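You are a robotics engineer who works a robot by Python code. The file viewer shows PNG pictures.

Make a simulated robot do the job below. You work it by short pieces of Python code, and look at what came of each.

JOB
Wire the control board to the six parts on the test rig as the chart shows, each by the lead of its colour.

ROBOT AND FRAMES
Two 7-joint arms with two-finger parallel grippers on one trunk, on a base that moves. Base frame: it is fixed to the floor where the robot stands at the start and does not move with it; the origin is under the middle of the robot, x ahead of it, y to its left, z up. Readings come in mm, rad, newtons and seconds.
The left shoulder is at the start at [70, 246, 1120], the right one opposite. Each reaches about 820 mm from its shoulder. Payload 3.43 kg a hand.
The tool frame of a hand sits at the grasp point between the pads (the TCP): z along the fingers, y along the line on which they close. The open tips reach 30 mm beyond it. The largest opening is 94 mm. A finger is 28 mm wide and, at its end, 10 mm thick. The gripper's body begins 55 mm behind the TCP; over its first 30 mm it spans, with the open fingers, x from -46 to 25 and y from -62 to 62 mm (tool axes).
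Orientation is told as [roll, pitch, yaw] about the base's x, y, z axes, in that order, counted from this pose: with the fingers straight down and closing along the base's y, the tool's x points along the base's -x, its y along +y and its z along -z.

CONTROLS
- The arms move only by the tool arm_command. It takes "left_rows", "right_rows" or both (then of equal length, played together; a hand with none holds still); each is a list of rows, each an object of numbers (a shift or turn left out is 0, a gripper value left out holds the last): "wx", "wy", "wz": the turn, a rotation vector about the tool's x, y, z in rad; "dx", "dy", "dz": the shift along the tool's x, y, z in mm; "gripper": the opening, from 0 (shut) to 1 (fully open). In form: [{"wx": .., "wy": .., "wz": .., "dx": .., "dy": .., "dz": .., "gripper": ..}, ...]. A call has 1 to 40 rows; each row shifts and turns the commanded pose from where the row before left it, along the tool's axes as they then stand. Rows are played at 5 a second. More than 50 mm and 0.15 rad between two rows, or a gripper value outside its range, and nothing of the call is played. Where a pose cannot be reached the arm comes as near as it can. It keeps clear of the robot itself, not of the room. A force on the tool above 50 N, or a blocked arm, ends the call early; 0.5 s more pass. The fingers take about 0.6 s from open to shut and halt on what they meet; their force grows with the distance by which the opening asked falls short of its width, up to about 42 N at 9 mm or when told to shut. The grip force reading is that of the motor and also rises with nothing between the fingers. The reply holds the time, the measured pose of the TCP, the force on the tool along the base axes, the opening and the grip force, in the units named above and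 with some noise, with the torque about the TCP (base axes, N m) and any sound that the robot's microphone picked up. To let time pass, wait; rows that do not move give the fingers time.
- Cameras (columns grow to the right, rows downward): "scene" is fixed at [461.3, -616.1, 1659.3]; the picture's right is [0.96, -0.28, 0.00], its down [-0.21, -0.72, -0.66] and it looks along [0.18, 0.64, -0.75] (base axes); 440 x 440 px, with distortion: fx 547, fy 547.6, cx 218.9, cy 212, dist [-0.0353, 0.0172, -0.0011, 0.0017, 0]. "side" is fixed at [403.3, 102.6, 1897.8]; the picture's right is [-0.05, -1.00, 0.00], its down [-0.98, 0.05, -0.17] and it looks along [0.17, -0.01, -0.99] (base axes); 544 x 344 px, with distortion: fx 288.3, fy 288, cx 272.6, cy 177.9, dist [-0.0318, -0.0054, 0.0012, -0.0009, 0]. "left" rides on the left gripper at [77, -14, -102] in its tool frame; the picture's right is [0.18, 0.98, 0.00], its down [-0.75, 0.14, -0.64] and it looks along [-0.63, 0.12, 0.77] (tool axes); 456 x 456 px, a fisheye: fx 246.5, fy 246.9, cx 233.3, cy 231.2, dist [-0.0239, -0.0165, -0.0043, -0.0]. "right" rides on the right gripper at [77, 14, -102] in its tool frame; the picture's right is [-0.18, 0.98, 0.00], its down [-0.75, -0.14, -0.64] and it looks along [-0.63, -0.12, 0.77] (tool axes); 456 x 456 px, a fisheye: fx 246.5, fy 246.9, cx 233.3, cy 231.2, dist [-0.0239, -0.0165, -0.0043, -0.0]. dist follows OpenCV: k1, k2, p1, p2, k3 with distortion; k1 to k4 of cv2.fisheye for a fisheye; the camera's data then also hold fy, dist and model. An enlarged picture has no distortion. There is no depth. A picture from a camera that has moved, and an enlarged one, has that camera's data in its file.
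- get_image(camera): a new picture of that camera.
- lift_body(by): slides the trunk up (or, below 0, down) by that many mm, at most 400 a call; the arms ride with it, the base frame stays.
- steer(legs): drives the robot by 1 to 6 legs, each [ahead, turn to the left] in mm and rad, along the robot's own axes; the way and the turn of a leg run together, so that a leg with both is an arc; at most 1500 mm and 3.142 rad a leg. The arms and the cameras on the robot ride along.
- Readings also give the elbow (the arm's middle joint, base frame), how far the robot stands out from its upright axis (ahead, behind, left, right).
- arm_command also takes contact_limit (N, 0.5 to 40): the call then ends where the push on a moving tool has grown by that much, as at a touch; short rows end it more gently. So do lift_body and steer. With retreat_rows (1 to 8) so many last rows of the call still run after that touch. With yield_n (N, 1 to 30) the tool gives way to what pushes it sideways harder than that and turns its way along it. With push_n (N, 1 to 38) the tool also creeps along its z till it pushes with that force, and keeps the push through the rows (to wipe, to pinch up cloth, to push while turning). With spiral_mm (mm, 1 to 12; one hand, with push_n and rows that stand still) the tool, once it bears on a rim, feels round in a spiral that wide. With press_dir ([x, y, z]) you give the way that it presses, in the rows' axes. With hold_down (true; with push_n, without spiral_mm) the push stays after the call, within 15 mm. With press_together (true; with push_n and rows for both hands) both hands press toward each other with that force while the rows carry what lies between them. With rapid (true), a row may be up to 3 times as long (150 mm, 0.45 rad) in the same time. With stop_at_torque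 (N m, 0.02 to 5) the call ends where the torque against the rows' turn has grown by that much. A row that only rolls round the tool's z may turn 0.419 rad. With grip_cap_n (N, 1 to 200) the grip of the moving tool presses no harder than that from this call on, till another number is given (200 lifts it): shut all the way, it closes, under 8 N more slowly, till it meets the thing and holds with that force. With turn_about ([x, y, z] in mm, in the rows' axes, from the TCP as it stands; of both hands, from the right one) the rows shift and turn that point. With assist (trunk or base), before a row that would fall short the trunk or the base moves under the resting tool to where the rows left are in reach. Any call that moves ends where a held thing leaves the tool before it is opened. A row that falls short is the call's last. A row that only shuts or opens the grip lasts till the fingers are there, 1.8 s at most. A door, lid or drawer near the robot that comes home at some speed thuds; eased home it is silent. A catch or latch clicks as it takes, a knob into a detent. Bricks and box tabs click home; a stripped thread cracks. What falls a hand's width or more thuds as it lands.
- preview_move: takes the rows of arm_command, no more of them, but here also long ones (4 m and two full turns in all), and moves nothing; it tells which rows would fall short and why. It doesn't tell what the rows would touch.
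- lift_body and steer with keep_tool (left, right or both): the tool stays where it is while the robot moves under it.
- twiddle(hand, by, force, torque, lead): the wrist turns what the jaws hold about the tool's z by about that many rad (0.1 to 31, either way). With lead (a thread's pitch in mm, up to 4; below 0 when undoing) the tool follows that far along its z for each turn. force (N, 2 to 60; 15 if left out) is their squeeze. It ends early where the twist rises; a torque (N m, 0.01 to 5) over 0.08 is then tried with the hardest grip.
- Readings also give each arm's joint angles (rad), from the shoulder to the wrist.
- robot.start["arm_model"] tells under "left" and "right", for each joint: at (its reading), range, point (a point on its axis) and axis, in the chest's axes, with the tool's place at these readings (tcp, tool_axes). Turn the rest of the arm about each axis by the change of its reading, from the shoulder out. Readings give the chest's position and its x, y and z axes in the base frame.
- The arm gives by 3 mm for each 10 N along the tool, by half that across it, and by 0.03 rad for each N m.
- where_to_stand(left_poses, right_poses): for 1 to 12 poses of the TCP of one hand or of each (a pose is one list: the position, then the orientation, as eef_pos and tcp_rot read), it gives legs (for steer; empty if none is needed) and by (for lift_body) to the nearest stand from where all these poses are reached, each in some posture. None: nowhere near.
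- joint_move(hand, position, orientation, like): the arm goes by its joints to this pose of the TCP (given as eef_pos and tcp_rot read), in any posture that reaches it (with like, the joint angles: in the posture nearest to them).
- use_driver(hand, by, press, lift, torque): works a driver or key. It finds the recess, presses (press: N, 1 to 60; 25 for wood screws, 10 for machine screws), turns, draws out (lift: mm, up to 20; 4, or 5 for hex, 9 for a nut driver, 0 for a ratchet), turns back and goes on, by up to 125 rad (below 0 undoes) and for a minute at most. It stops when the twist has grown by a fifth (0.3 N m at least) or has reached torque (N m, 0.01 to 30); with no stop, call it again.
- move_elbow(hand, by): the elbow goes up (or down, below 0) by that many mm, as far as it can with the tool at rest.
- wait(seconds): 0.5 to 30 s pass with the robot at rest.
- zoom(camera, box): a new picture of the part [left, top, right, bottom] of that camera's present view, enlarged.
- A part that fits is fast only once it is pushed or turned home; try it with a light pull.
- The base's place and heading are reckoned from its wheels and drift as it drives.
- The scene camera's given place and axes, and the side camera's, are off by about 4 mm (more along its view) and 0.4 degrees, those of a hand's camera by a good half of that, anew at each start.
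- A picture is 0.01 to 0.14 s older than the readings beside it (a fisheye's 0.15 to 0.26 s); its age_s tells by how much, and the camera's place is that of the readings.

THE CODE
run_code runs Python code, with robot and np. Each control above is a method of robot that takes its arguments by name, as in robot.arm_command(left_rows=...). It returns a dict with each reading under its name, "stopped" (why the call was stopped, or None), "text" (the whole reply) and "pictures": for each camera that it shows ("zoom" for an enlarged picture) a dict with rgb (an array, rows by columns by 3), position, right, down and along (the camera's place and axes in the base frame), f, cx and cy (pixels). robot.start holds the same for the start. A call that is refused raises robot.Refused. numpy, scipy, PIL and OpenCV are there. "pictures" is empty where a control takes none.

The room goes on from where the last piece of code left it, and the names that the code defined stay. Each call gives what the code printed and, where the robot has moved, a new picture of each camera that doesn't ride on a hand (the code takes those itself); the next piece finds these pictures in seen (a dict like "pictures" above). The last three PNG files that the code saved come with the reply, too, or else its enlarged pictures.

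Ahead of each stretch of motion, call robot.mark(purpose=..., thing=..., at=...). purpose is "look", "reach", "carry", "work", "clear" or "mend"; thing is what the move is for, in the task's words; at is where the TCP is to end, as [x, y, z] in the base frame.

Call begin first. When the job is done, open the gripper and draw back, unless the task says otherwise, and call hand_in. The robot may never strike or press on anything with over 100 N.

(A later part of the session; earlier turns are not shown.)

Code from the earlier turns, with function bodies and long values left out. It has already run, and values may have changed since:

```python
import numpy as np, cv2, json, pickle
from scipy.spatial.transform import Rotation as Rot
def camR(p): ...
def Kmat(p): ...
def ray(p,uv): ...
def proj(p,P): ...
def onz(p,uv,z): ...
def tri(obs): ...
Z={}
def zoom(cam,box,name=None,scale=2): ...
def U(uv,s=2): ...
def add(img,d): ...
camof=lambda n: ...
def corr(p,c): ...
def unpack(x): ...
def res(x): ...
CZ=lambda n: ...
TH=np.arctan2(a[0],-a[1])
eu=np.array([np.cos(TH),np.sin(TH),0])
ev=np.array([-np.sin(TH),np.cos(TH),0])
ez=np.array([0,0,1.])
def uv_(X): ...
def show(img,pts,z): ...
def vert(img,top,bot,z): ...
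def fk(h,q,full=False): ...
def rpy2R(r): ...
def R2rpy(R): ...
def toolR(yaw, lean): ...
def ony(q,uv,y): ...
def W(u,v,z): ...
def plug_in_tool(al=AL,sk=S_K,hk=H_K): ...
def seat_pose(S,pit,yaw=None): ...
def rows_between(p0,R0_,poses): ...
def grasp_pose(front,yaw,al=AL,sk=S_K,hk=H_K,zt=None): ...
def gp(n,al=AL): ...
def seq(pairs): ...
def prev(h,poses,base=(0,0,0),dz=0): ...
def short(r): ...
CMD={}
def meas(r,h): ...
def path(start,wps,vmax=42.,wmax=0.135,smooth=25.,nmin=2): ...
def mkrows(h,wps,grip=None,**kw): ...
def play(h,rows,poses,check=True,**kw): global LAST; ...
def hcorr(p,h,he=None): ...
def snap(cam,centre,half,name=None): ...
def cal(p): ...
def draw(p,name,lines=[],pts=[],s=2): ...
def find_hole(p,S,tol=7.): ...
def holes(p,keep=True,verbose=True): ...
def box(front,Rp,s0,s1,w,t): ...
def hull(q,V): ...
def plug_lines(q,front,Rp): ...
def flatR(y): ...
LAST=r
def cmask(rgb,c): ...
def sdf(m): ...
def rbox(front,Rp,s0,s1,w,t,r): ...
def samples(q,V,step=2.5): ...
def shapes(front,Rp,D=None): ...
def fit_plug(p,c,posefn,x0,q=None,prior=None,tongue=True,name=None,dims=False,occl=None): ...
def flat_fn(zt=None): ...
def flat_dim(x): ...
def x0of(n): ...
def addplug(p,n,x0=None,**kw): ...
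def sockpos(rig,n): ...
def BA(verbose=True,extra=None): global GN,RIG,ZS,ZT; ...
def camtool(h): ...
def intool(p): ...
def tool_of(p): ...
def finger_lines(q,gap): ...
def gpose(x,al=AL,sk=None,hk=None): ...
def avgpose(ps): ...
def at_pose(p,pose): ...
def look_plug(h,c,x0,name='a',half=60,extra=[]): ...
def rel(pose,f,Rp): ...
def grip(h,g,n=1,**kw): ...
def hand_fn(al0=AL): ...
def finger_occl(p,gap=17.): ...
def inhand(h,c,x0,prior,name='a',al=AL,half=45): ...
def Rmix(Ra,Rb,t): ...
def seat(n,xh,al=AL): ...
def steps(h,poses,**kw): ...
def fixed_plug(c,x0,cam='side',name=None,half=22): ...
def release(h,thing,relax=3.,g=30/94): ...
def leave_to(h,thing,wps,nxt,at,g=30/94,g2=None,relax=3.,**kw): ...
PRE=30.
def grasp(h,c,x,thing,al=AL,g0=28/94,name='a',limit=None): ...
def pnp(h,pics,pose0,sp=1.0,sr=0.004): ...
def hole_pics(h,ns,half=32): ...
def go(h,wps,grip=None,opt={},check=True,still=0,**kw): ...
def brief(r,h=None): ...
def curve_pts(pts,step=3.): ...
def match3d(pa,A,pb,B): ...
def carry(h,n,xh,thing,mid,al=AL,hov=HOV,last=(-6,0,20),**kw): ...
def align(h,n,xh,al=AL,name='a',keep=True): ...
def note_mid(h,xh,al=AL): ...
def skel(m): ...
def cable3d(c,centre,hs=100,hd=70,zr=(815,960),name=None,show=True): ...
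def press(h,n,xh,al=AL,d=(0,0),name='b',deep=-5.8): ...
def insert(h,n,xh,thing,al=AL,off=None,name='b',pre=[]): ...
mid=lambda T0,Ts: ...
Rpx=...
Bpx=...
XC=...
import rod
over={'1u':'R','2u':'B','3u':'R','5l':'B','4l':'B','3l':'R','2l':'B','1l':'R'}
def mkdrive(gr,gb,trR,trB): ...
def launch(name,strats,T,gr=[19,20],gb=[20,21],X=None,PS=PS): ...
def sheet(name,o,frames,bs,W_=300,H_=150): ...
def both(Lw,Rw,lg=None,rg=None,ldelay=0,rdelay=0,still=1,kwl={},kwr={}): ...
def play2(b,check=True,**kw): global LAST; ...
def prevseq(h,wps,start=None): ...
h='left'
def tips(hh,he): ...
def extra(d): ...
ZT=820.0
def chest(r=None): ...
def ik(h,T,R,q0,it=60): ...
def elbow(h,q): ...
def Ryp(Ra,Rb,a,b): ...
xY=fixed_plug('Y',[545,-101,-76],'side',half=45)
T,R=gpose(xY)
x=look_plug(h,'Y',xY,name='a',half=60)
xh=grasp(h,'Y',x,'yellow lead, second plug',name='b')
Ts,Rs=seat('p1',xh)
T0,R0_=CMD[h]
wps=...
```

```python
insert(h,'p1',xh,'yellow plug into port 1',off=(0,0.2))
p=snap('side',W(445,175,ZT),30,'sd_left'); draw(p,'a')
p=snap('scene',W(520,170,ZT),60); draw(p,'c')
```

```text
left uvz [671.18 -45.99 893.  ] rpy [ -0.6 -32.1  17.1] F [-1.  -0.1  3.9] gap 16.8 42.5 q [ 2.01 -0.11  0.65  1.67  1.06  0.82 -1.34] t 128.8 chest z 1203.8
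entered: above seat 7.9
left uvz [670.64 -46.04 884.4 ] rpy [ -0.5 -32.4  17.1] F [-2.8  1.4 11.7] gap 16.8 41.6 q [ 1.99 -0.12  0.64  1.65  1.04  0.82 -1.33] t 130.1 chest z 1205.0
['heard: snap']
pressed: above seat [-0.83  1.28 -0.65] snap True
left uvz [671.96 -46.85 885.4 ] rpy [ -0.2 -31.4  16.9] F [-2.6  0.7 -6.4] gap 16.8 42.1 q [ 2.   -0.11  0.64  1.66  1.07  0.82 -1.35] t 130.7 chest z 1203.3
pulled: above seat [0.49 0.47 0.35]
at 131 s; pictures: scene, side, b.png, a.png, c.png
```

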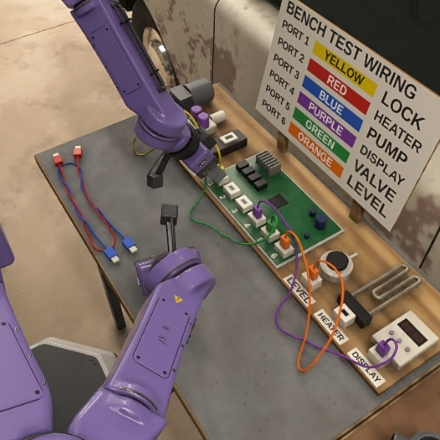

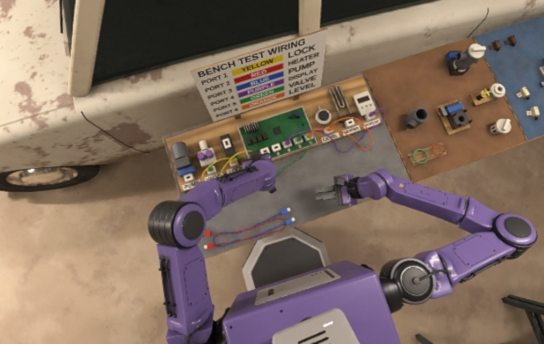

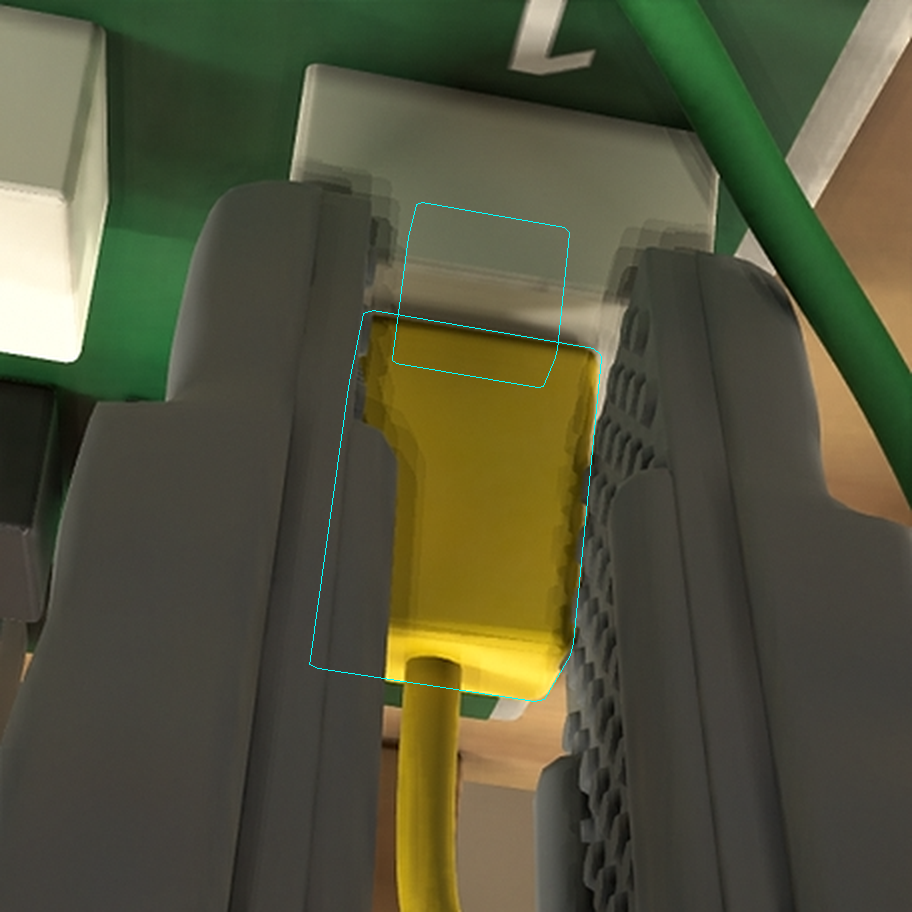

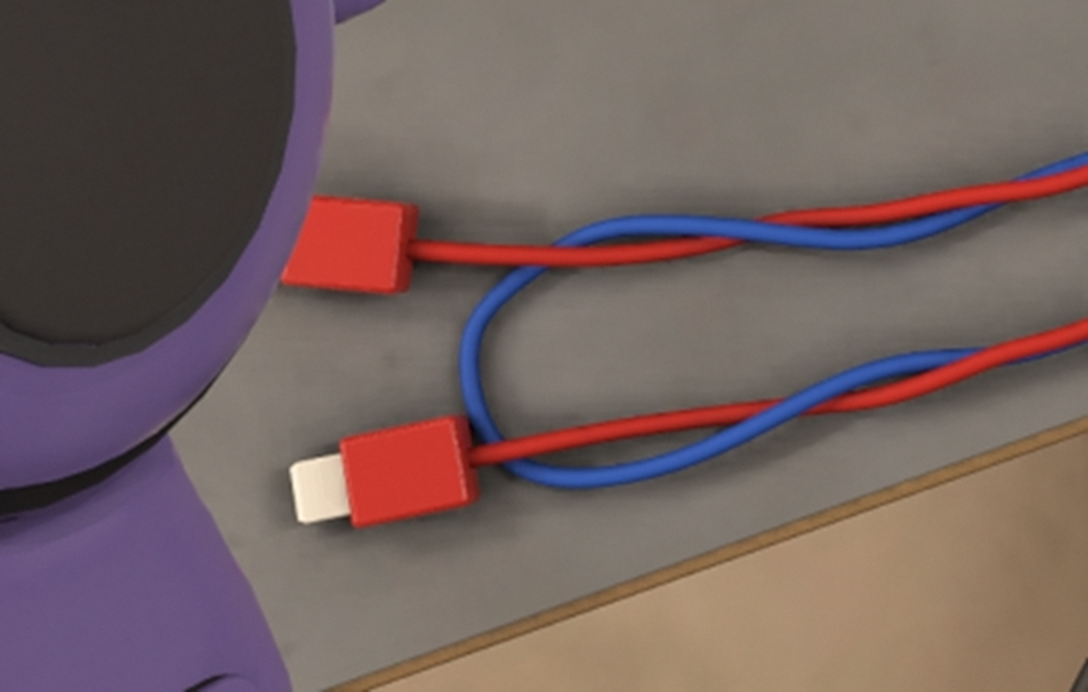

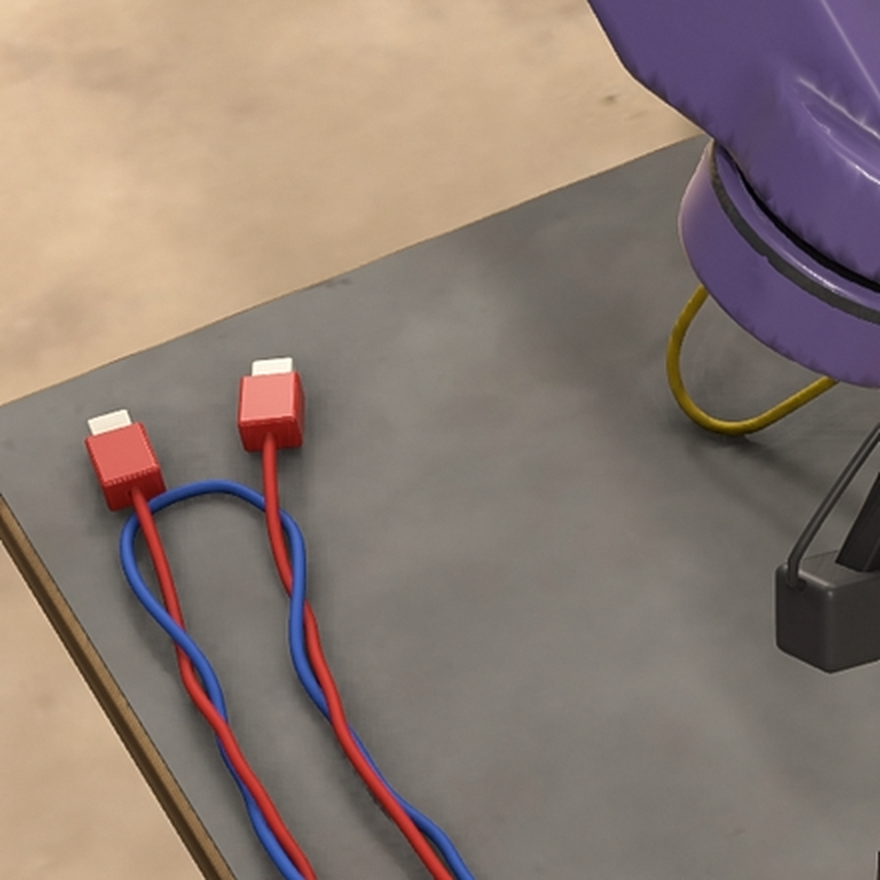

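```python
note_mid('left',xh)
q=cal(Z['sd_rb']); RC=uv_(onz(q,U(Rpx),ZT+3))[:,:2]; BC=uv_(onz(q,U(Bpx),ZT+3))[:,:2]
Xd=rod.build(RC,BC,XC,over,n=570); 
def plugpts(x):
    f,Rp=flat_fn()(np.array(x)); g=np.stack(np.meshgrid(np.linspace(-24,0,13),np.linspace(-9,9,10),[-4,0,3,6]),-1).reshape(-1,3)
    g2=np.stack(np.meshgrid(np.linspace(0,11,6),np.linspace(-6,6,7),[0,3]),-1).reshape(-1,3); return f+np.r_[g,g2]@Rp.T
PX={}
for n,x0 in[('Ra',[484,218,65]),('Rb',[433,221,82]),('Ba',[461,-96,-85]),('Bb',[422,-99,-84])]:
    PX[n]=fit_plug(Z['sd_rb'],n[0],flat_fn(),np.array(x0,float))[0]
print(PX)
PP=np.concatenate([plugpts(x) for x in PX.values()])
toW=lambda A:A[:,:1]*eu+A[:,1:2]*ev+(A[:,2:3]+ZT)*ez
CW=[toW(Xd[a,1:-1]) for a in(0,1)]
def fdist(pts,T,R,g):
    l=(pts-T)@R; d=np.stack([np.abs(l[:,0])-14,np.abs(np.abs(l[:,1])-g/2-5)-5,l[:,2]-30],1)
    return (np.linalg.norm(np.maximum(d,0),axis=1)+np.minimum(d.max(1),0)).min()
def search(a,idx,sign,g=8.):
    out=[]
    for i in idx:
        p=CW[a][i]; t=(CW[a][i+3]-CW[a][i-3])*sign; y0=np.arctan2(t[1],t[0])
        for dy in(-15,0,15):
            for al in(30,40,50):
                T,R=grasp_pose(p,y0+np.radians(dy),np.radians(al),0,0)
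                c=[fdist(PP,T,R,g),fdist(CW[1-a],T,R,g)-2,fdist(CW[a],T,R,g)-2]
                out.append((round(min(c[0],c[1],c[2]+1.5),1),i,uv_(p)[:2].round(1),round(np.degrees(y0-TH)+dy),dy,al,np.round(c,1)))
    out.sort(key=lambda o:-o[0]); 
    for o in out[:6]: print(o)
iB=int(np.argmin(np.linalg.norm(CW[1]-W(450,193,ZT+2),axis=1))); search(1,range(iB-12,iB+10,2),1)
iR=int(np.argmin(np.linalg.norm(CW[0]-W(441,-61,ZT+2),axis=1))); search(0,range(iR-20,iR+14,2),-1)
```

```text
{'Ra': array([484.57, 218.52,  64.91]), 'Rb': array([433.81, 222.03,  81.06]), 'Ba': array([460.61, -96.19, -85.23]), 'Bb': array([421.37, -99.33, -83.95])}
(np.float64(2.4), 266, array([456.1, 187.2]), 144, 15, 40, array([2.8, 2.4, 1.1]))
(np.float64(2.4), 270, array([453.3, 190. ]), 141, 0, 50, array([2.4, 2.5, 1.7]))
(np.float64(2.1), 268, array([454.8, 188.7]), 150, 15, 40, array([2.1, 3.8, 1. ]))
(np.float64(2.1), 272, array([451.6, 191.2]), 132, -15, 50, array([2.1, 3.2, 1. ]))
(np.float64(1.8), 272, array([451.6, 191.2]), 147, 0, 50, array([1.8, 3.6, 1.7]))
(np.float64(1.7), 268, array([454.8, 188.7]), 135, 0, 40, array([1.7, 3.1, 1.7]))
(np.float64(0.7), 260, array([441.8, -59.2]), 52, -15, 50, array([0.7, 1.1, 1.2]))
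(np.float64(0.5), 262, array([441., -61.]), 48, -15, 40, array([0.5, 1.5, 0.7]))
(np.float64(0.5), 262, array([441., -61.]), 48, -15, 50, array([0.5, 2.5, 1.1]))
(np.float64(0.4), 260, array([441.8, -59.2]), 52, -15, 40, array([0.7, 0.4, 0.8]))
(np.float64(0.4), 262, array([441., -61.]), 48, -15, 30, array([0.5, 0.4, 0.1]))
(np.float64(0.4), 272, array([434.7, -68.7]), 52, 15, 30, array([0.4, 1.4, 1.3]))
at 131 s; pictures: none, as the robot has not moved
```

```python
def search2(a,idx,sign,g=8.,als=(35,45,55,62),top=8):
    out=[]; oth=CW[1-a]; 
    for i in idx:
        p=CW[a][i]; t=(CW[a][i+3]-CW[a][i-3])*sign; y0=np.arctan2(t[1],t[0]); nr=lambda A:A[np.linalg.norm(A-p,axis=1)<45]; pp,oo,ss=nr(PP),nr(oth),nr(CW[a])
        for dy in(-24,-16,-8,0,8,16):
            y=y0+np.radians(dy); nrm=np.array([-np.sin(y),np.cos(y),0])
            for al in als:
                for lat in(-.8,0,.8):
                    T,R=grasp_pose(p+lat*nrm,y,np.radians(al),0,0)
                    c=[fdist(pp,T,R,g) if len(pp) else 9,fdist(oo,T,R,g)-2,fdist(ss,T,R,g)-2]
                    out.append((round(float(min(c[0],c[1]+.3,c[2]+.6)),1),i,uv_(p+lat*nrm)[:2].round(1),round(np.degrees(y-TH)),dy,al,lat,np.round(c,1)))
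    out.sort(key=lambda o:-o[0])
    for o in out[:top]: print(o)
search2(0,range(iR-14,iR+20,2),-1)
print('near corner'); search2(0,range(iR+34,iR+62,2),1,top=3)
p=snap('right',W(440,-65,ZT),30); draw(p,'a')
```

```text
(1.3, 262, array([440.4, -60.5]), 47, -16, 35, 0.8, array([1.3, 1.4, 0.8]))
(1.2, 258, array([442.6, -57.3]), 46, -24, 55, 0, array([2. , 1.3, 0.6]))
(1.2, 260, array([441.8, -59.2]), 43, -24, 55, 0, array([1.5, 2.6, 0.6]))
(1.2, 260, array([441.2, -58.7]), 51, -16, 45, 0.8, array([1.6, 1.4, 0.6]))
(1.2, 262, array([440.4, -60.5]), 47, -16, 45, 0.8, array([1.3, 2.5, 0.6]))
(1.2, 270, array([435.5, -67. ]), 59, 16, 35, 0.8, array([1.2, 1.1, 0.6]))
(1.1, 262, array([440.4, -60.5]), 47, -16, 55, 0.8, array([1.3, 2. , 0.5]))
(1.0, 258, array([441.9, -56.9]), 54, -16, 55, 0.8, array([1.7, 0.8, 0.4]))
near corner
(0.9, 320, array([399.3, -49.1]), 95, 0, 35, 0.8, array([16.1,  0.6,  1. ]))
(0.9, 320, array([399.3, -49.1]), 95, 0, 45, 0.8, array([11.3,  0.6,  1.1]))
(0.9, 320, array([399.3, -49.1]), 95, 0, 55, 0.8, array([6.3, 0.6, 1. ]))
at 131 s; pictures: a.png
```

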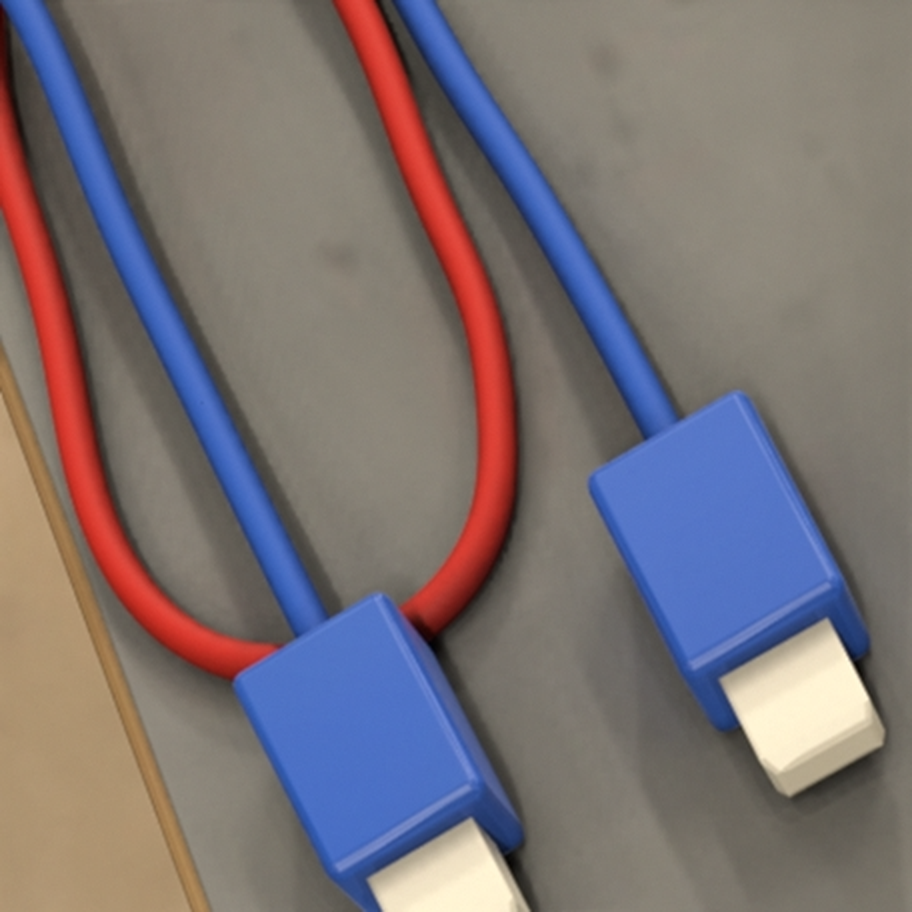

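```python
GB=(W(454.3,189.2,0),TH+np.radians(143),np.radians(47)); GR=(W(441.0,-59.3,0),TH+np.radians(50),np.radians(48))
TB,RB=grasp_pose(GB[0],GB[1],GB[2],0,0); TR,RR=grasp_pose(GR[0],GR[1],GR[2],0,0)
print(np.degrees(R2rpy(RB)),np.degrees(R2rpy(RR)))
Rz=lambda d:Rot.from_euler('z',d,degrees=True).as_matrix()
T0,R0_=CMD['left']
sL=[(T0-30*R0_[:,2]+3*ez,R0_),(W(600,-20,965),Ryp(R0_,RB,.1,.15)),(W(520,110,965),Ryp(R0_,RB,.7,.7)),(TB+35*ez,RB),(TB,RB),(TB+W(45,0,75),RB),(TB+W(45,0,130),RB),(TB+W(45,20,0),RB)]
print('left',prevseq('left',sL))
sR=[(TR+35*ez,RR),(TR,RR),(TR+W(50,-5,75),Rz(8)@RR),(TR+W(60,-130,75),Rz(15)@RR),(TR+W(70,-260,75),Rz(15)@RR),(TR+W(70,-380,75),Rz(15)@RR),(TR+W(70,-400,0),Rz(15)@RR)]
print('right',prevseq('right',sR))
```

```text
[  0.    47.   -20.35] [   0.     48.   -113.35]
left [4, 5, 6, 7, 8 |joint 7 at its end |89.0,0.349]
right [1 |joint 4 at its end |95.0,0.262]
at 131 s; pictures: scene, side
```

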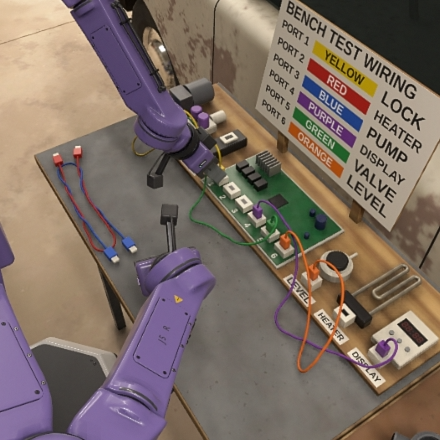

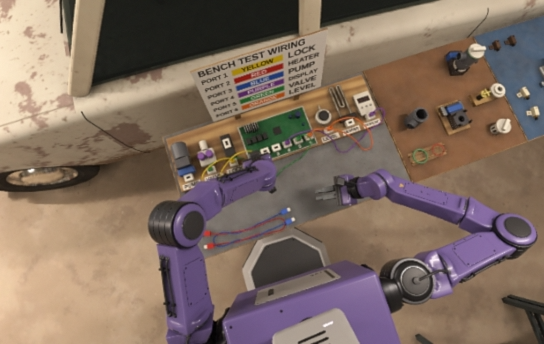

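```python
flip=np.diag([-1.,-1,1])
def bpose(mode,al):
    T,R=grasp_pose(GB[0],GB[1]+(np.pi if mode in'cd' else 0),np.radians(al),0,0)
    return T,(R@flip if mode in'bd' else R)
for dz in(0,45):
    D=-dz*ez
    for mode in'abcd':
        for al in(38,47):
            T,R=bpose(mode,al)
            s=[(T0-30*R0_[:,2]+3*ez,R0_),(W(600,-20,965),Ryp(R0_,R,.1,.15)),(W(520,110,950),Ryp(R0_,R,.7,.7)),(T+30*ez,R),(T,R),(T+W(45,0,75),R),(T+W(45,0,120),R),(T+W(45,20,0),R)]
            print(dz,'left',mode,al,np.degrees(R2rpy(R)).round(0),prevseq('left',[(p+D,R_) for p,R_ in s]))
    for hd,al in[(50,48),(50,38),(56,38),(56,48)]:
        TR,RR=grasp_pose(GR[0],TH+np.radians(hd),np.radians(al),0,0)
        s=[(W(470,-140,900),Rz(10)@RR),(TR+28*ez,RR),(TR,RR),(TR+W(50,-5,75),Rz(8)@RR),(TR+W(60,-130,75),Rz(15)@RR),(TR+W(70,-260,75),Rz(15)@RR),(TR+W(70,-380,75),Rz(15)@RR),(TR+W(70,-400,0),Rz(15)@RR)]
        print(dz,'right',hd,al,prevseq('right',[(p+D,R_) for p,R_ in s]))
```

```text
0 left a 38 [  0.  38. -20.] [4, 5, 6, 7, 8 |joint 7 at its end |38.0,0.157]
0 left a 47 [  0.  47. -20.] [4, 5, 6, 7, 8 |joint 7 at its end |76.0,0.314]
0 left b 38 [  0. -38. 160.] ok
0 left b 47 [  0. -47. 160.] ok
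0 left c 38 [  0.  38. 160.] [4, 5, 6, 7, 8 |joint 4 at its end |79.0,0.506]
0 left c 47 [  0.  47. 160.] [4, 5, 6, 7, 8 |joint 4 at its end |88.0,0.541]
0 left d 38 [ -0. -38. -20.] [3, 4, 5, 6, 7, 8 |joint 4 at its end |32.0,0.087]
0 left d 47 [  0. -47. -20.] [3, 4, 5, 6, 7, 8 |joint 4 at its end |44.0,0.122]
0 right 50 48 ok
0 right 50 38 ok
0 right 56 38 ok
0 right 56 48 ok
45 left a 38 [  0.  38. -20.] [4, 5, 6, 7, 8 |joint 7 at its end |19.0,0.087]
45 left a 47 [  0.  47. -20.] [4, 5, 6, 7, 8 |joint 7 at its end |67.0,0.279]
45 left b 38 [  0. -38. 160.] ok
45 left b 47 [  0. -47. 160.] ok
45 left c 38 [  0.  38. 160.] [6, 7, 8 |joint 4 at its end |7.0,0.0]
45 left c 47 [  0.  47. 160.] [7 |joint 4 at its end |43.0,0.0]
45 left d 38 [ -0. -38. -20.] [4, 6, 7, 8 |joint 4 at its end |125.0,0.175]
45 left d 47 [  0. -47. -20.] [3, 4, 7 |joint 4 at its end |8.0,0.017]
45 right 50 48 ok
45 right 50 38 ok
45 right 56 38 ok
45 right 56 48 ok
at 131 s; pictures: scene, side
```

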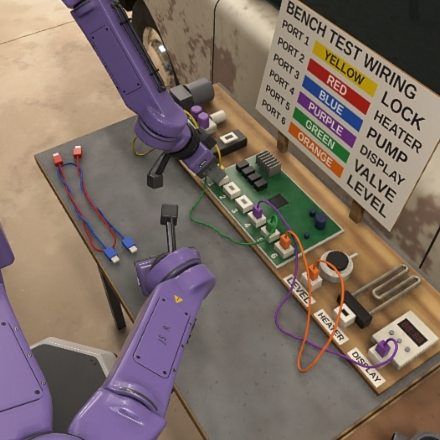

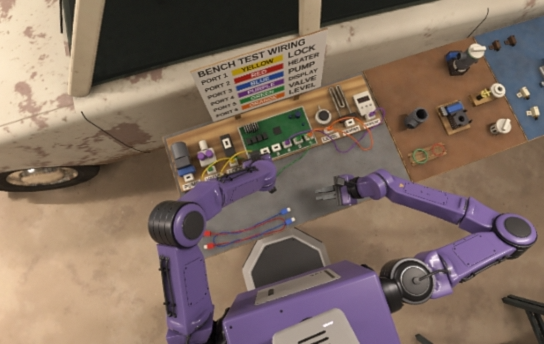

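```python
TB,RB=bpose('b',42); TR,RR=grasp_pose(GR[0],GR[1],GR[2],0,0)
rows,poses=release('left','yellow plug in port 1',3.); play('left',rows,poses,check=False)
T0,R0_=CMD['left']
Lw=[(T0-30*R0_[:,2]+6*ez,R0_),(W(600,-15,965),Ryp(R0_,RB,.1,.15)),(W(520,120,955),Ryp(R0_,RB,.68,.7)),(TB+55*ez,Ryp(R0_,RB,.97,1.)),(TB+26*ez,RB)]
Rw=[(W(468,-135,905),Rz(10)@RR),(TR+26*ez,RR)]
robot.mark(purpose='reach',thing='the bights of the blue and red leads, to undo their tangle',at=[float(a) for a in TB])
nl=len(mkrows('left',Lw)[0]); nr=len(mkrows('right',Rw)[0]); print(nl,nr)
b=both(Lw,Rw,lg=[30/94,30/94,20/94,12/94,12/94],rdelay=nl-nr,still=2); r=play2(b)
for hh,T in(('left',TB),('right',TR)): print(hh,uv_(meas(r,hh)[0]-T))
pL=snap('left',GB[0]+ZT*ez,75); draw(pL,'a',lines=[proj(cal(pL),c[::5]) for c in(CW[0][:90],CW[0][-90:],CW[1][180:380])])
pR=snap('right',GR[0]+ZT*ez,75); draw(pR,'b',lines=[proj(cal(pR),c[::5]) for c in(CW[1][:90],CW[1][-90:],CW[0][180:380])])
```

```text
22 6
left uvz [460.89 184.76 878.1 ] rpy [  0.2 -41.9 159.6] F [0.7 0.4 0.4] gap 12.7 0.1 q [ 1.98  0.34  0.51  1.94  1.77  1.48 -0.04] t 136.7 chest z 1205.8
right uvz [430.78 -69.06 878.1 ] rpy [  -0.7   48.  -114.2] F [0.  0.5 0.7] gap 12.6 0.1 q [ 0.84  0.98  1.35  2.48 -0.3   0.99  0.75] t 136.7 chest z 1205.8
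left [-1.14  1.38 26.44]
right [-1.91  0.14 27.62]
at 137 s; pictures: scene, side, a.png, b.png
```

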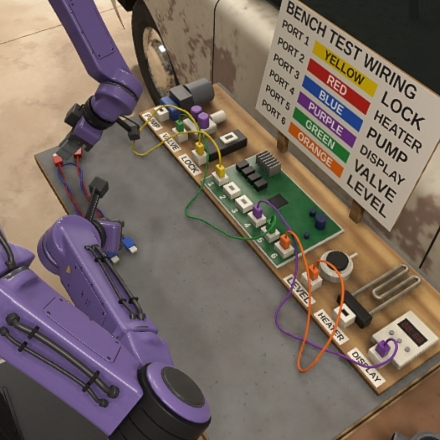

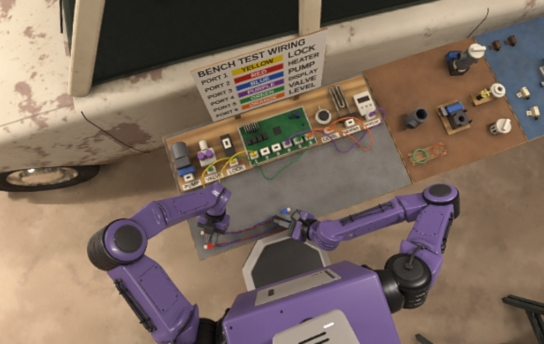

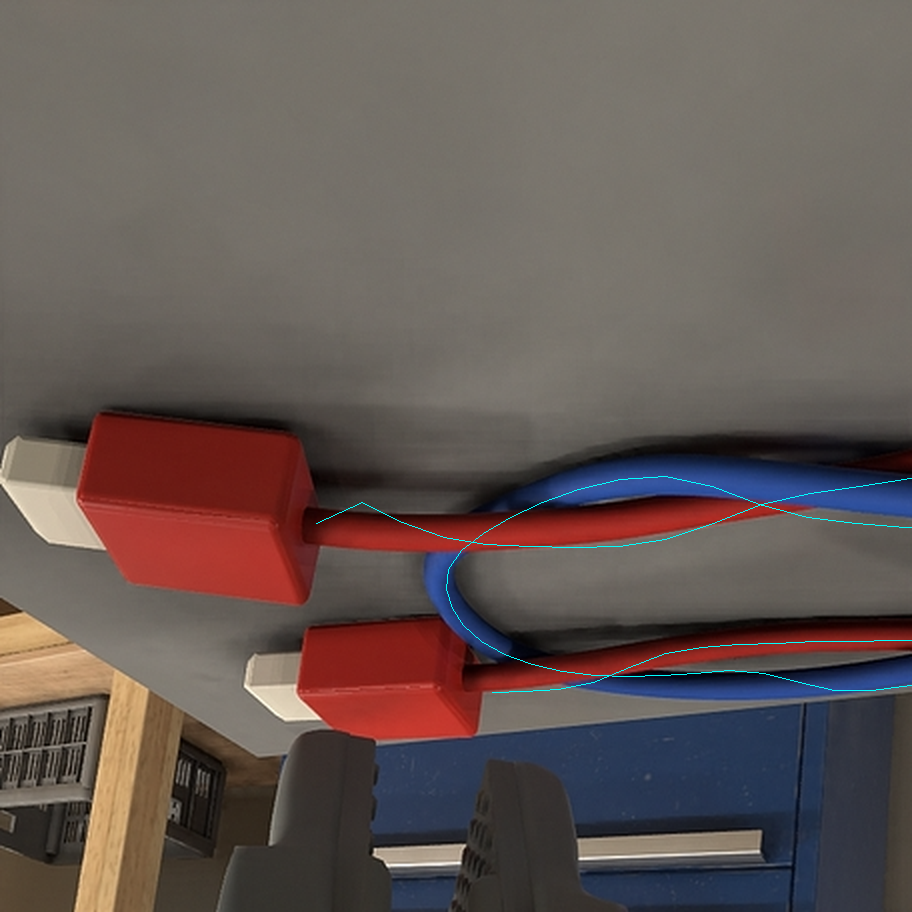

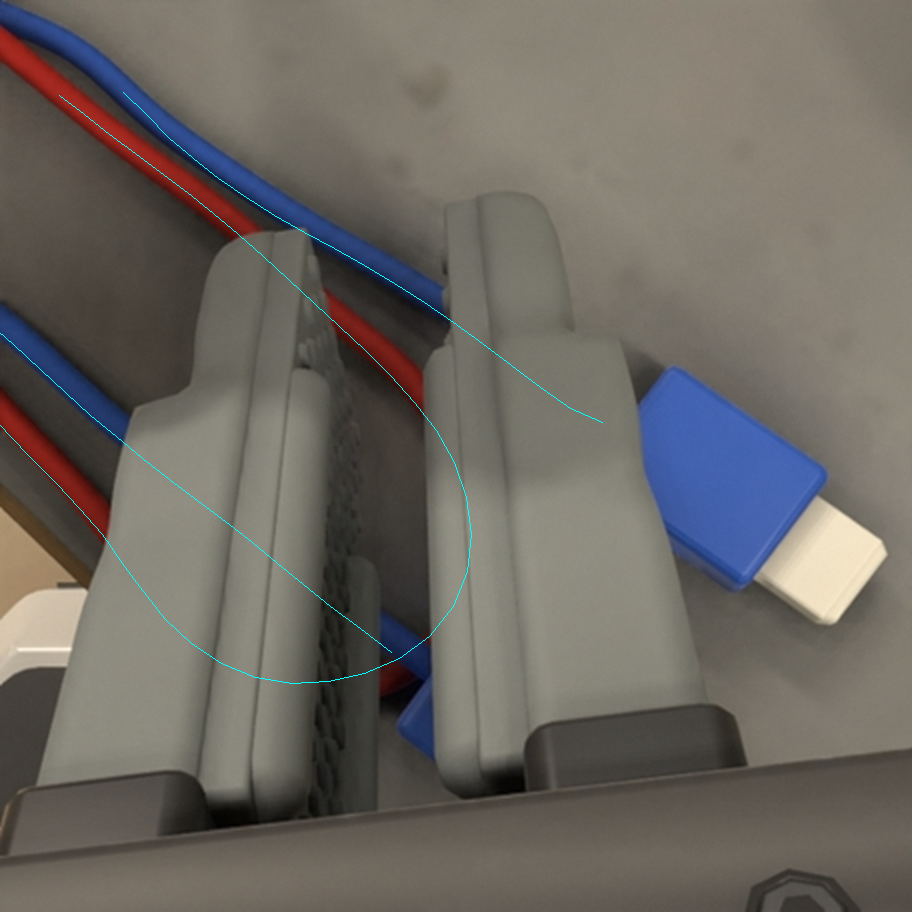

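```python
poseL=avgpose([tool_of(pL),meas(LAST,'left')]); poseR=avgpose([tool_of(pR),meas(LAST,'right')])
def all_fingers(p,gap):
    q=intool(p); m=np.zeros(p['rgb'].shape[:2],np.uint8)
    for sg in(-1,1):
        for V in([[x,sg*y,z] for x in(-14,14.5) for y in(gap/2-1,gap/2+11) for z in(-40,30.5)],[[x,sg*y,z] for x in(-14,14.5) for y in(gap/2-3.5,gap/2+16.5) for z in(-45,6)]):
            cv2.fillConvexPoly(m,hull(q,np.array(V,float)).astype(np.int32),1)
    return m>0
pL2=snap('left',W(465,205,ZT),75); out=[]
for n in('Ra','Rb'):
    x,e,fr=fit_plug(pL2,'R',flat_fn(),PX[n],q=at_pose(pL2,poseL),occl=all_fingers(pL2,12.7),prior=[4,4,1],tongue=False,name='a' if n=='Ra' else None); print(n,x-PX[n],e,fr); out.append(x-PX[n])
x,e,fr=fit_plug(pR,'B',flat_fn(),PX['Ba'],q=at_pose(pR,poseR),occl=all_fingers(pR,12.6),prior=[4,4,1],name='b'); print('Ba',x-PX['Ba'],e,fr); dR=x-PX['Ba']
print('left blue apex seen',uv_(onz(at_pose(pL,poseL),U([(440,572),(448,612),(490,648)]),ZT+2)))
print('right red seen',uv_(onz(at_pose(pR,poseR),U([(350,320),(390,358),(415,388)]),ZT+2)),'blue',uv_(onz(at_pose(pR,poseR),U([(350,248),(430,294)]),ZT+4)))
print(uv_(poseL[0]),uv_(tool_of(pL)[0]),uv_(poseR[0]),uv_(tool_of(pR)[0]))
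```

```text
Ra [-0.28  1.01 -3.76] 0.1348814819813394 0.9125
Rb [0.61 0.87 1.16] 0.10646622368126646 0.8484848484848485
Ba [ 0.82 -1.66  0.28] 0.09320638932937017 0.987012987012987
left blue apex seen [[452.55 192.27 822.  ]
 [442.92 196.14 822.  ]
 [431.62 195.   822.  ]]
right red seen [[446.55 -35.15 822.  ]
 [446.19 -42.99 822.  ]
 [445.34 -48.41 822.  ]] blue [[453.78 -28.95 824.  ]
 [456.04 -41.76 824.  ]]
[461.14 184.14 877.89] [461.39 183.53 877.69] [431.36 -68.98 878.15] [431.95 -68.9  878.21]
at 137 s; pictures: a.png, b.png
```

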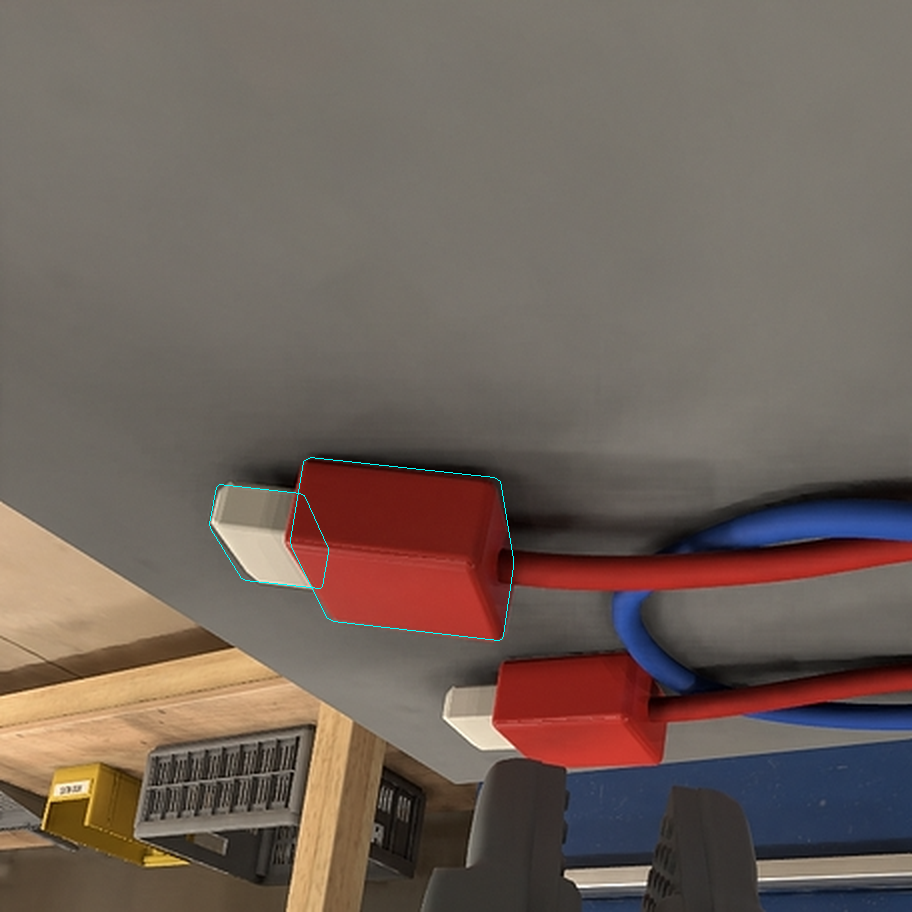

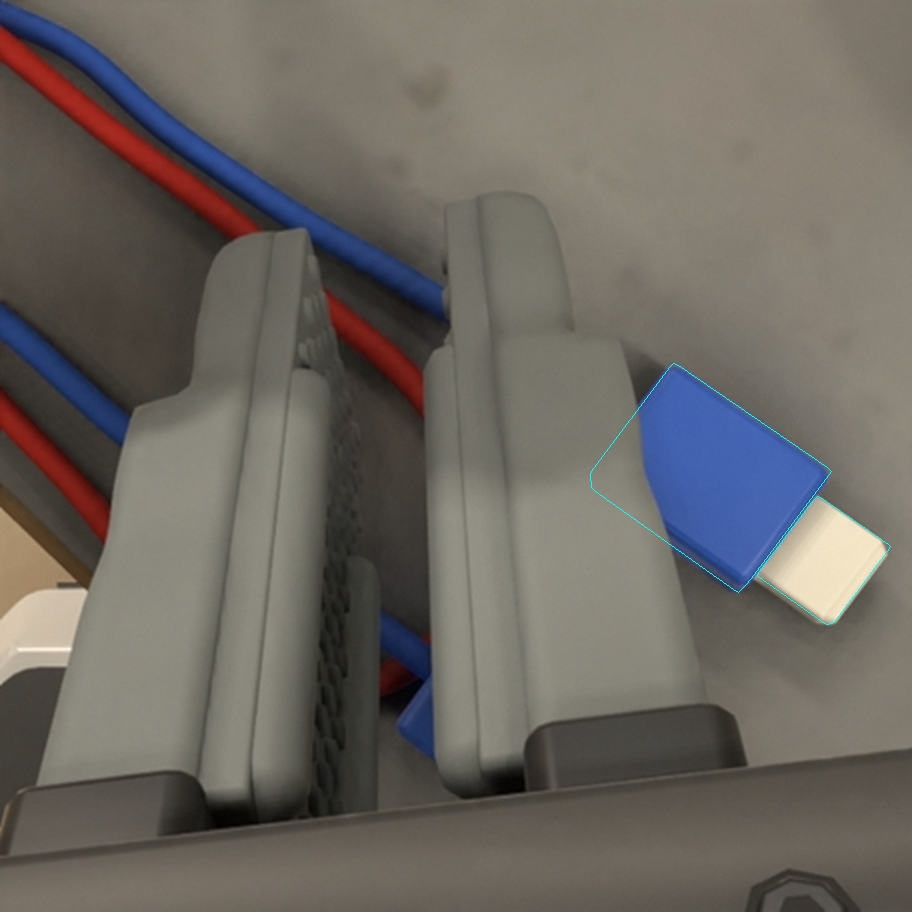

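```python
CMD['left']=poseL; CMD['right']=poseR
TB2=TB+W(.4,1.1,0); TR2=TR+W(.75,-1.2,0)
def lower(h,T,R,g,deep=-2.5,lim=3):
    poses=[(T+d*ez,R) for d in(19,13,8,4,1,deep)]; rows=rows_between(*CMD[h],poses); rows[0]['gripper']=g/94
    r=play(h,rows,poses,contact_limit=lim); brief(r,h); print('above target',uv_(meas(r,h)[0]-T)); return r
robot.mark(purpose='reach',thing='bight of the blue lead',at=[float(a) for a in TB2])
r=lower('left',TB2,RB,8.5)
p=snap('left',GB[0]+ZT*ez,40); draw(p,'a')
p=snap('scene',GB[0]+(ZT+5)*ez,37); draw(p,'b')
```

```text
left uvz [462.44 183.67 852.7 ] rpy [ -0.4 -42.  160.1] F [-0.2  1.2  0. ] gap 9.2 0.0 q [ 1.9   0.31  0.51  1.88  1.75  1.44 -0.01] t 138.8 chest z 1205.8
["stopped in row 6 (left hand): the force on the tool changed by as much as was asked; the commanded pose now lies on the row's line, as far along as the tool got"]
above target [ 0.02 -0.81  1.04]
at 139 s; pictures: scene, side, a.png, b.png
```

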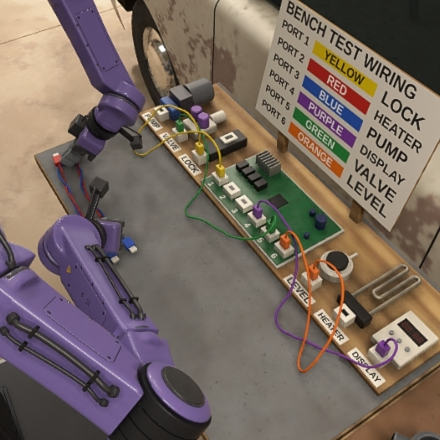

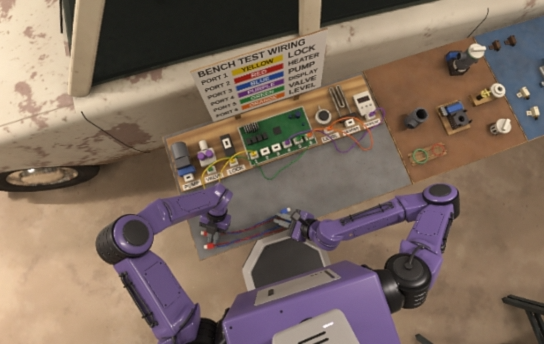

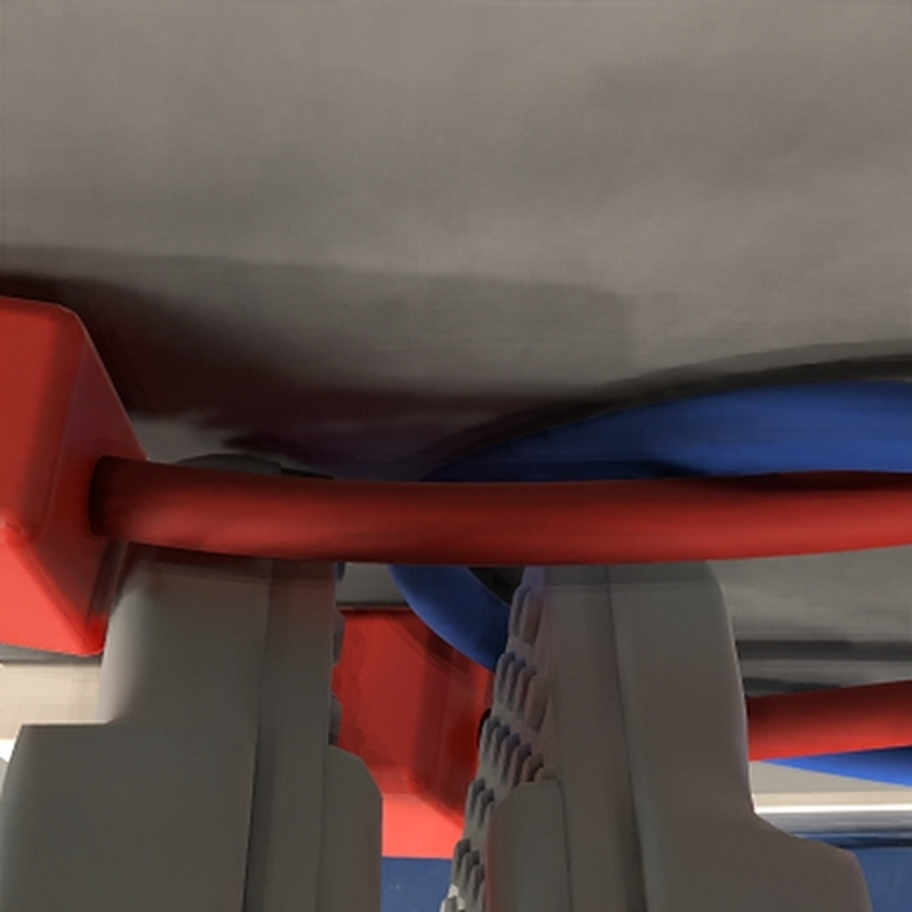

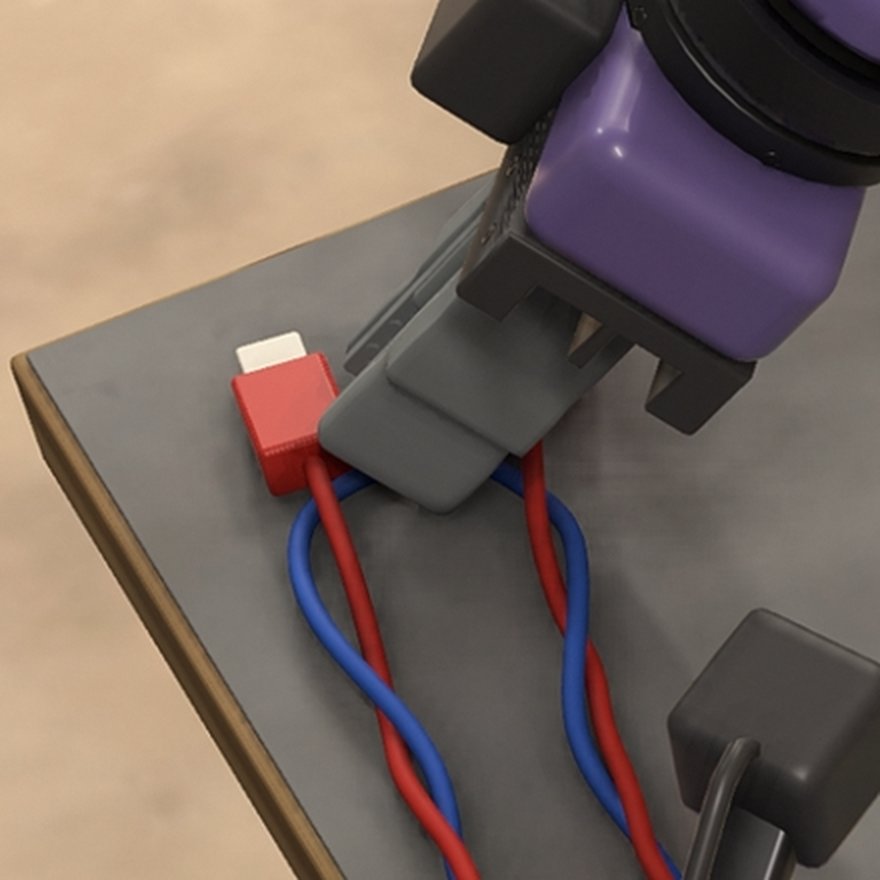

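```python
h='left'; p=snap('left',W(470,205,ZT+5),85); pose=avgpose([tool_of(p),meas(LAST,h)]); print(uv_(tool_of(p)[0]-TB2),uv_(meas(LAST,h)[0]-TB2))
fz=lambda x:(W(x[0],x[1],ZT+6+x[3]),flatR(TH+np.radians(x[2])))
x0=np.r_[PX['Ra']+[-.28,1.01,-3.76],0]
print('hover',fit_plug(pL2,'R',fz,x0,q=at_pose(pL2,poseL),occl=all_fingers(pL2,12.7),prior=[.7,.7,2,3],tongue=False)[0]-x0)
print('now',fit_plug(p,'R',fz,x0,q=at_pose(p,pose),occl=all_fingers(p,9.2),prior=[.7,.7,2,3],tongue=False,name='a')[0]-x0)
f,Rp=fz(x0); g=np.stack(np.meshgrid(np.linspace(-24,0,25),np.linspace(-9,9,19),[-4,0,3,6]),-1).reshape(-1,3)
print('gap to Ra',fdist(f+g@Rp.T,*pose,9.2),'to Rb',fdist(plugpts(PX['Rb']+[.6,.9,1]),*pose,9.2),'red lead',fdist(CW[0]+W(.4,1.1,0),*pose,9.2)-2,'blue',fdist(CW[1]+W(.4,1.1,0),*pose,9.2)-2)
```

```text
[ 0.12 -0.25 -0.41] [ 0.02 -0.81  1.04]
hover [ 0.06 -0.09 -0.26  0.03]
now [-0.06 -0.04  1.42  1.32]
gap to Ra 1.7575405419737482 to Rb 3.294381972956789 red lead 2.955403828403421 blue 2.203040617791242
at 139 s; pictures: a.png
```

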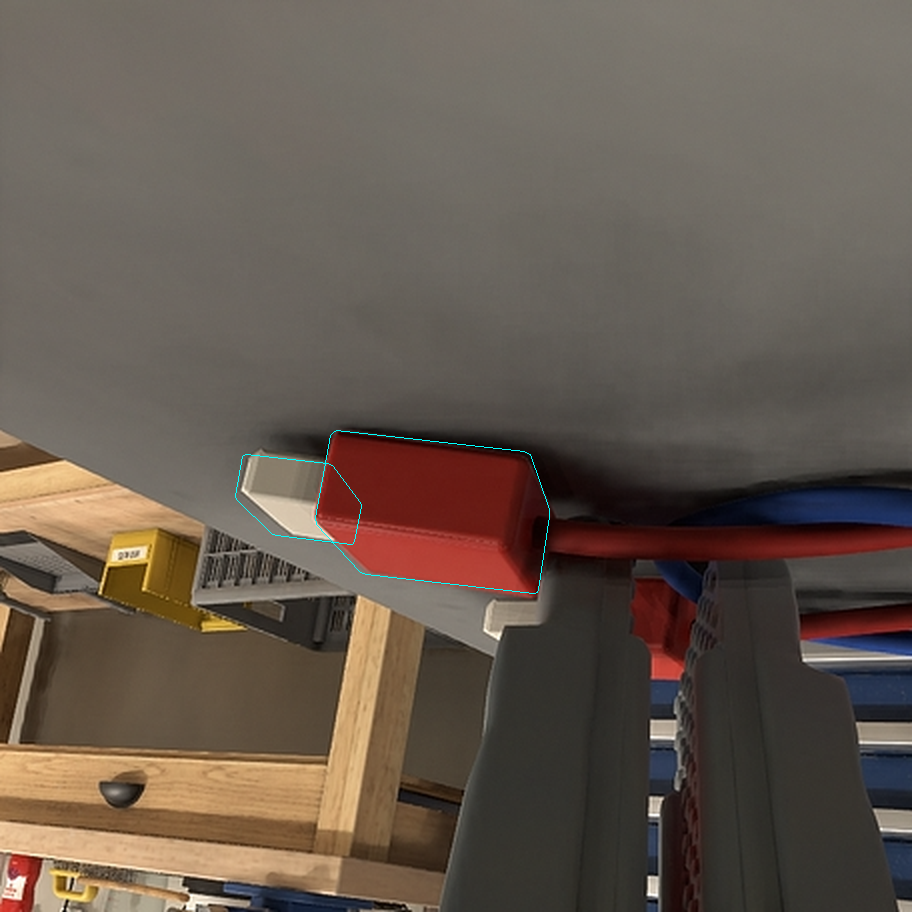

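```python
CMD['left']=pose
poses=[(pose[0]-0.5*ez,pose[1])]; rows=rows_between(*CMD['left'],poses)+[dict(gripper=0.)]
r=play('left',rows,poses,check=False,grip_cap_n=20); brief(r,'left')
p=snap('left',GB[0]+ZT*ez,40); draw(p,'a')
robot.mark(purpose='reach',thing='bight of the red lead',at=[float(a) for a in TR2])
r=lower('right',TR2,RR,7.6)
p=snap('right',GR[0]+ZT*ez,60); draw(p,'b')
p=snap('side',GR[0]+(ZT+5)*ez,30); draw(p,'c')
print(uv_(tool_of(snap('right',GR[0]+ZT*ez,60))[0]-TR2))
```

```text
left uvz [462.54 183.64 852.7 ] rpy [ -0.4 -42.  160.1] F [-0.4 -0.3  0.6] gap 2.1 42.4 q [ 1.9   0.31  0.51  1.88  1.75  1.44 -0.01] t 139.5 chest z 1205.8
right uvz [433.56 -68.85 851.1 ] rpy [   0.1   48.1 -113.2] F [-0.2  0.7  0.8] gap 7.4 0.0 q [ 0.8   0.96  1.33  2.4  -0.35  0.92  0.8 ] t 141.7 chest z 1205.8
["stopped in row 6 (right hand): the force on the tool changed by as much as was asked; the commanded pose now lies on the row's line, as far along as the tool got"]
above target [0.12 1.55 0.62]
[ 2.01  0.77 -1.37]
at 142 s; pictures: scene, side, a.png, b.png, c.png
```

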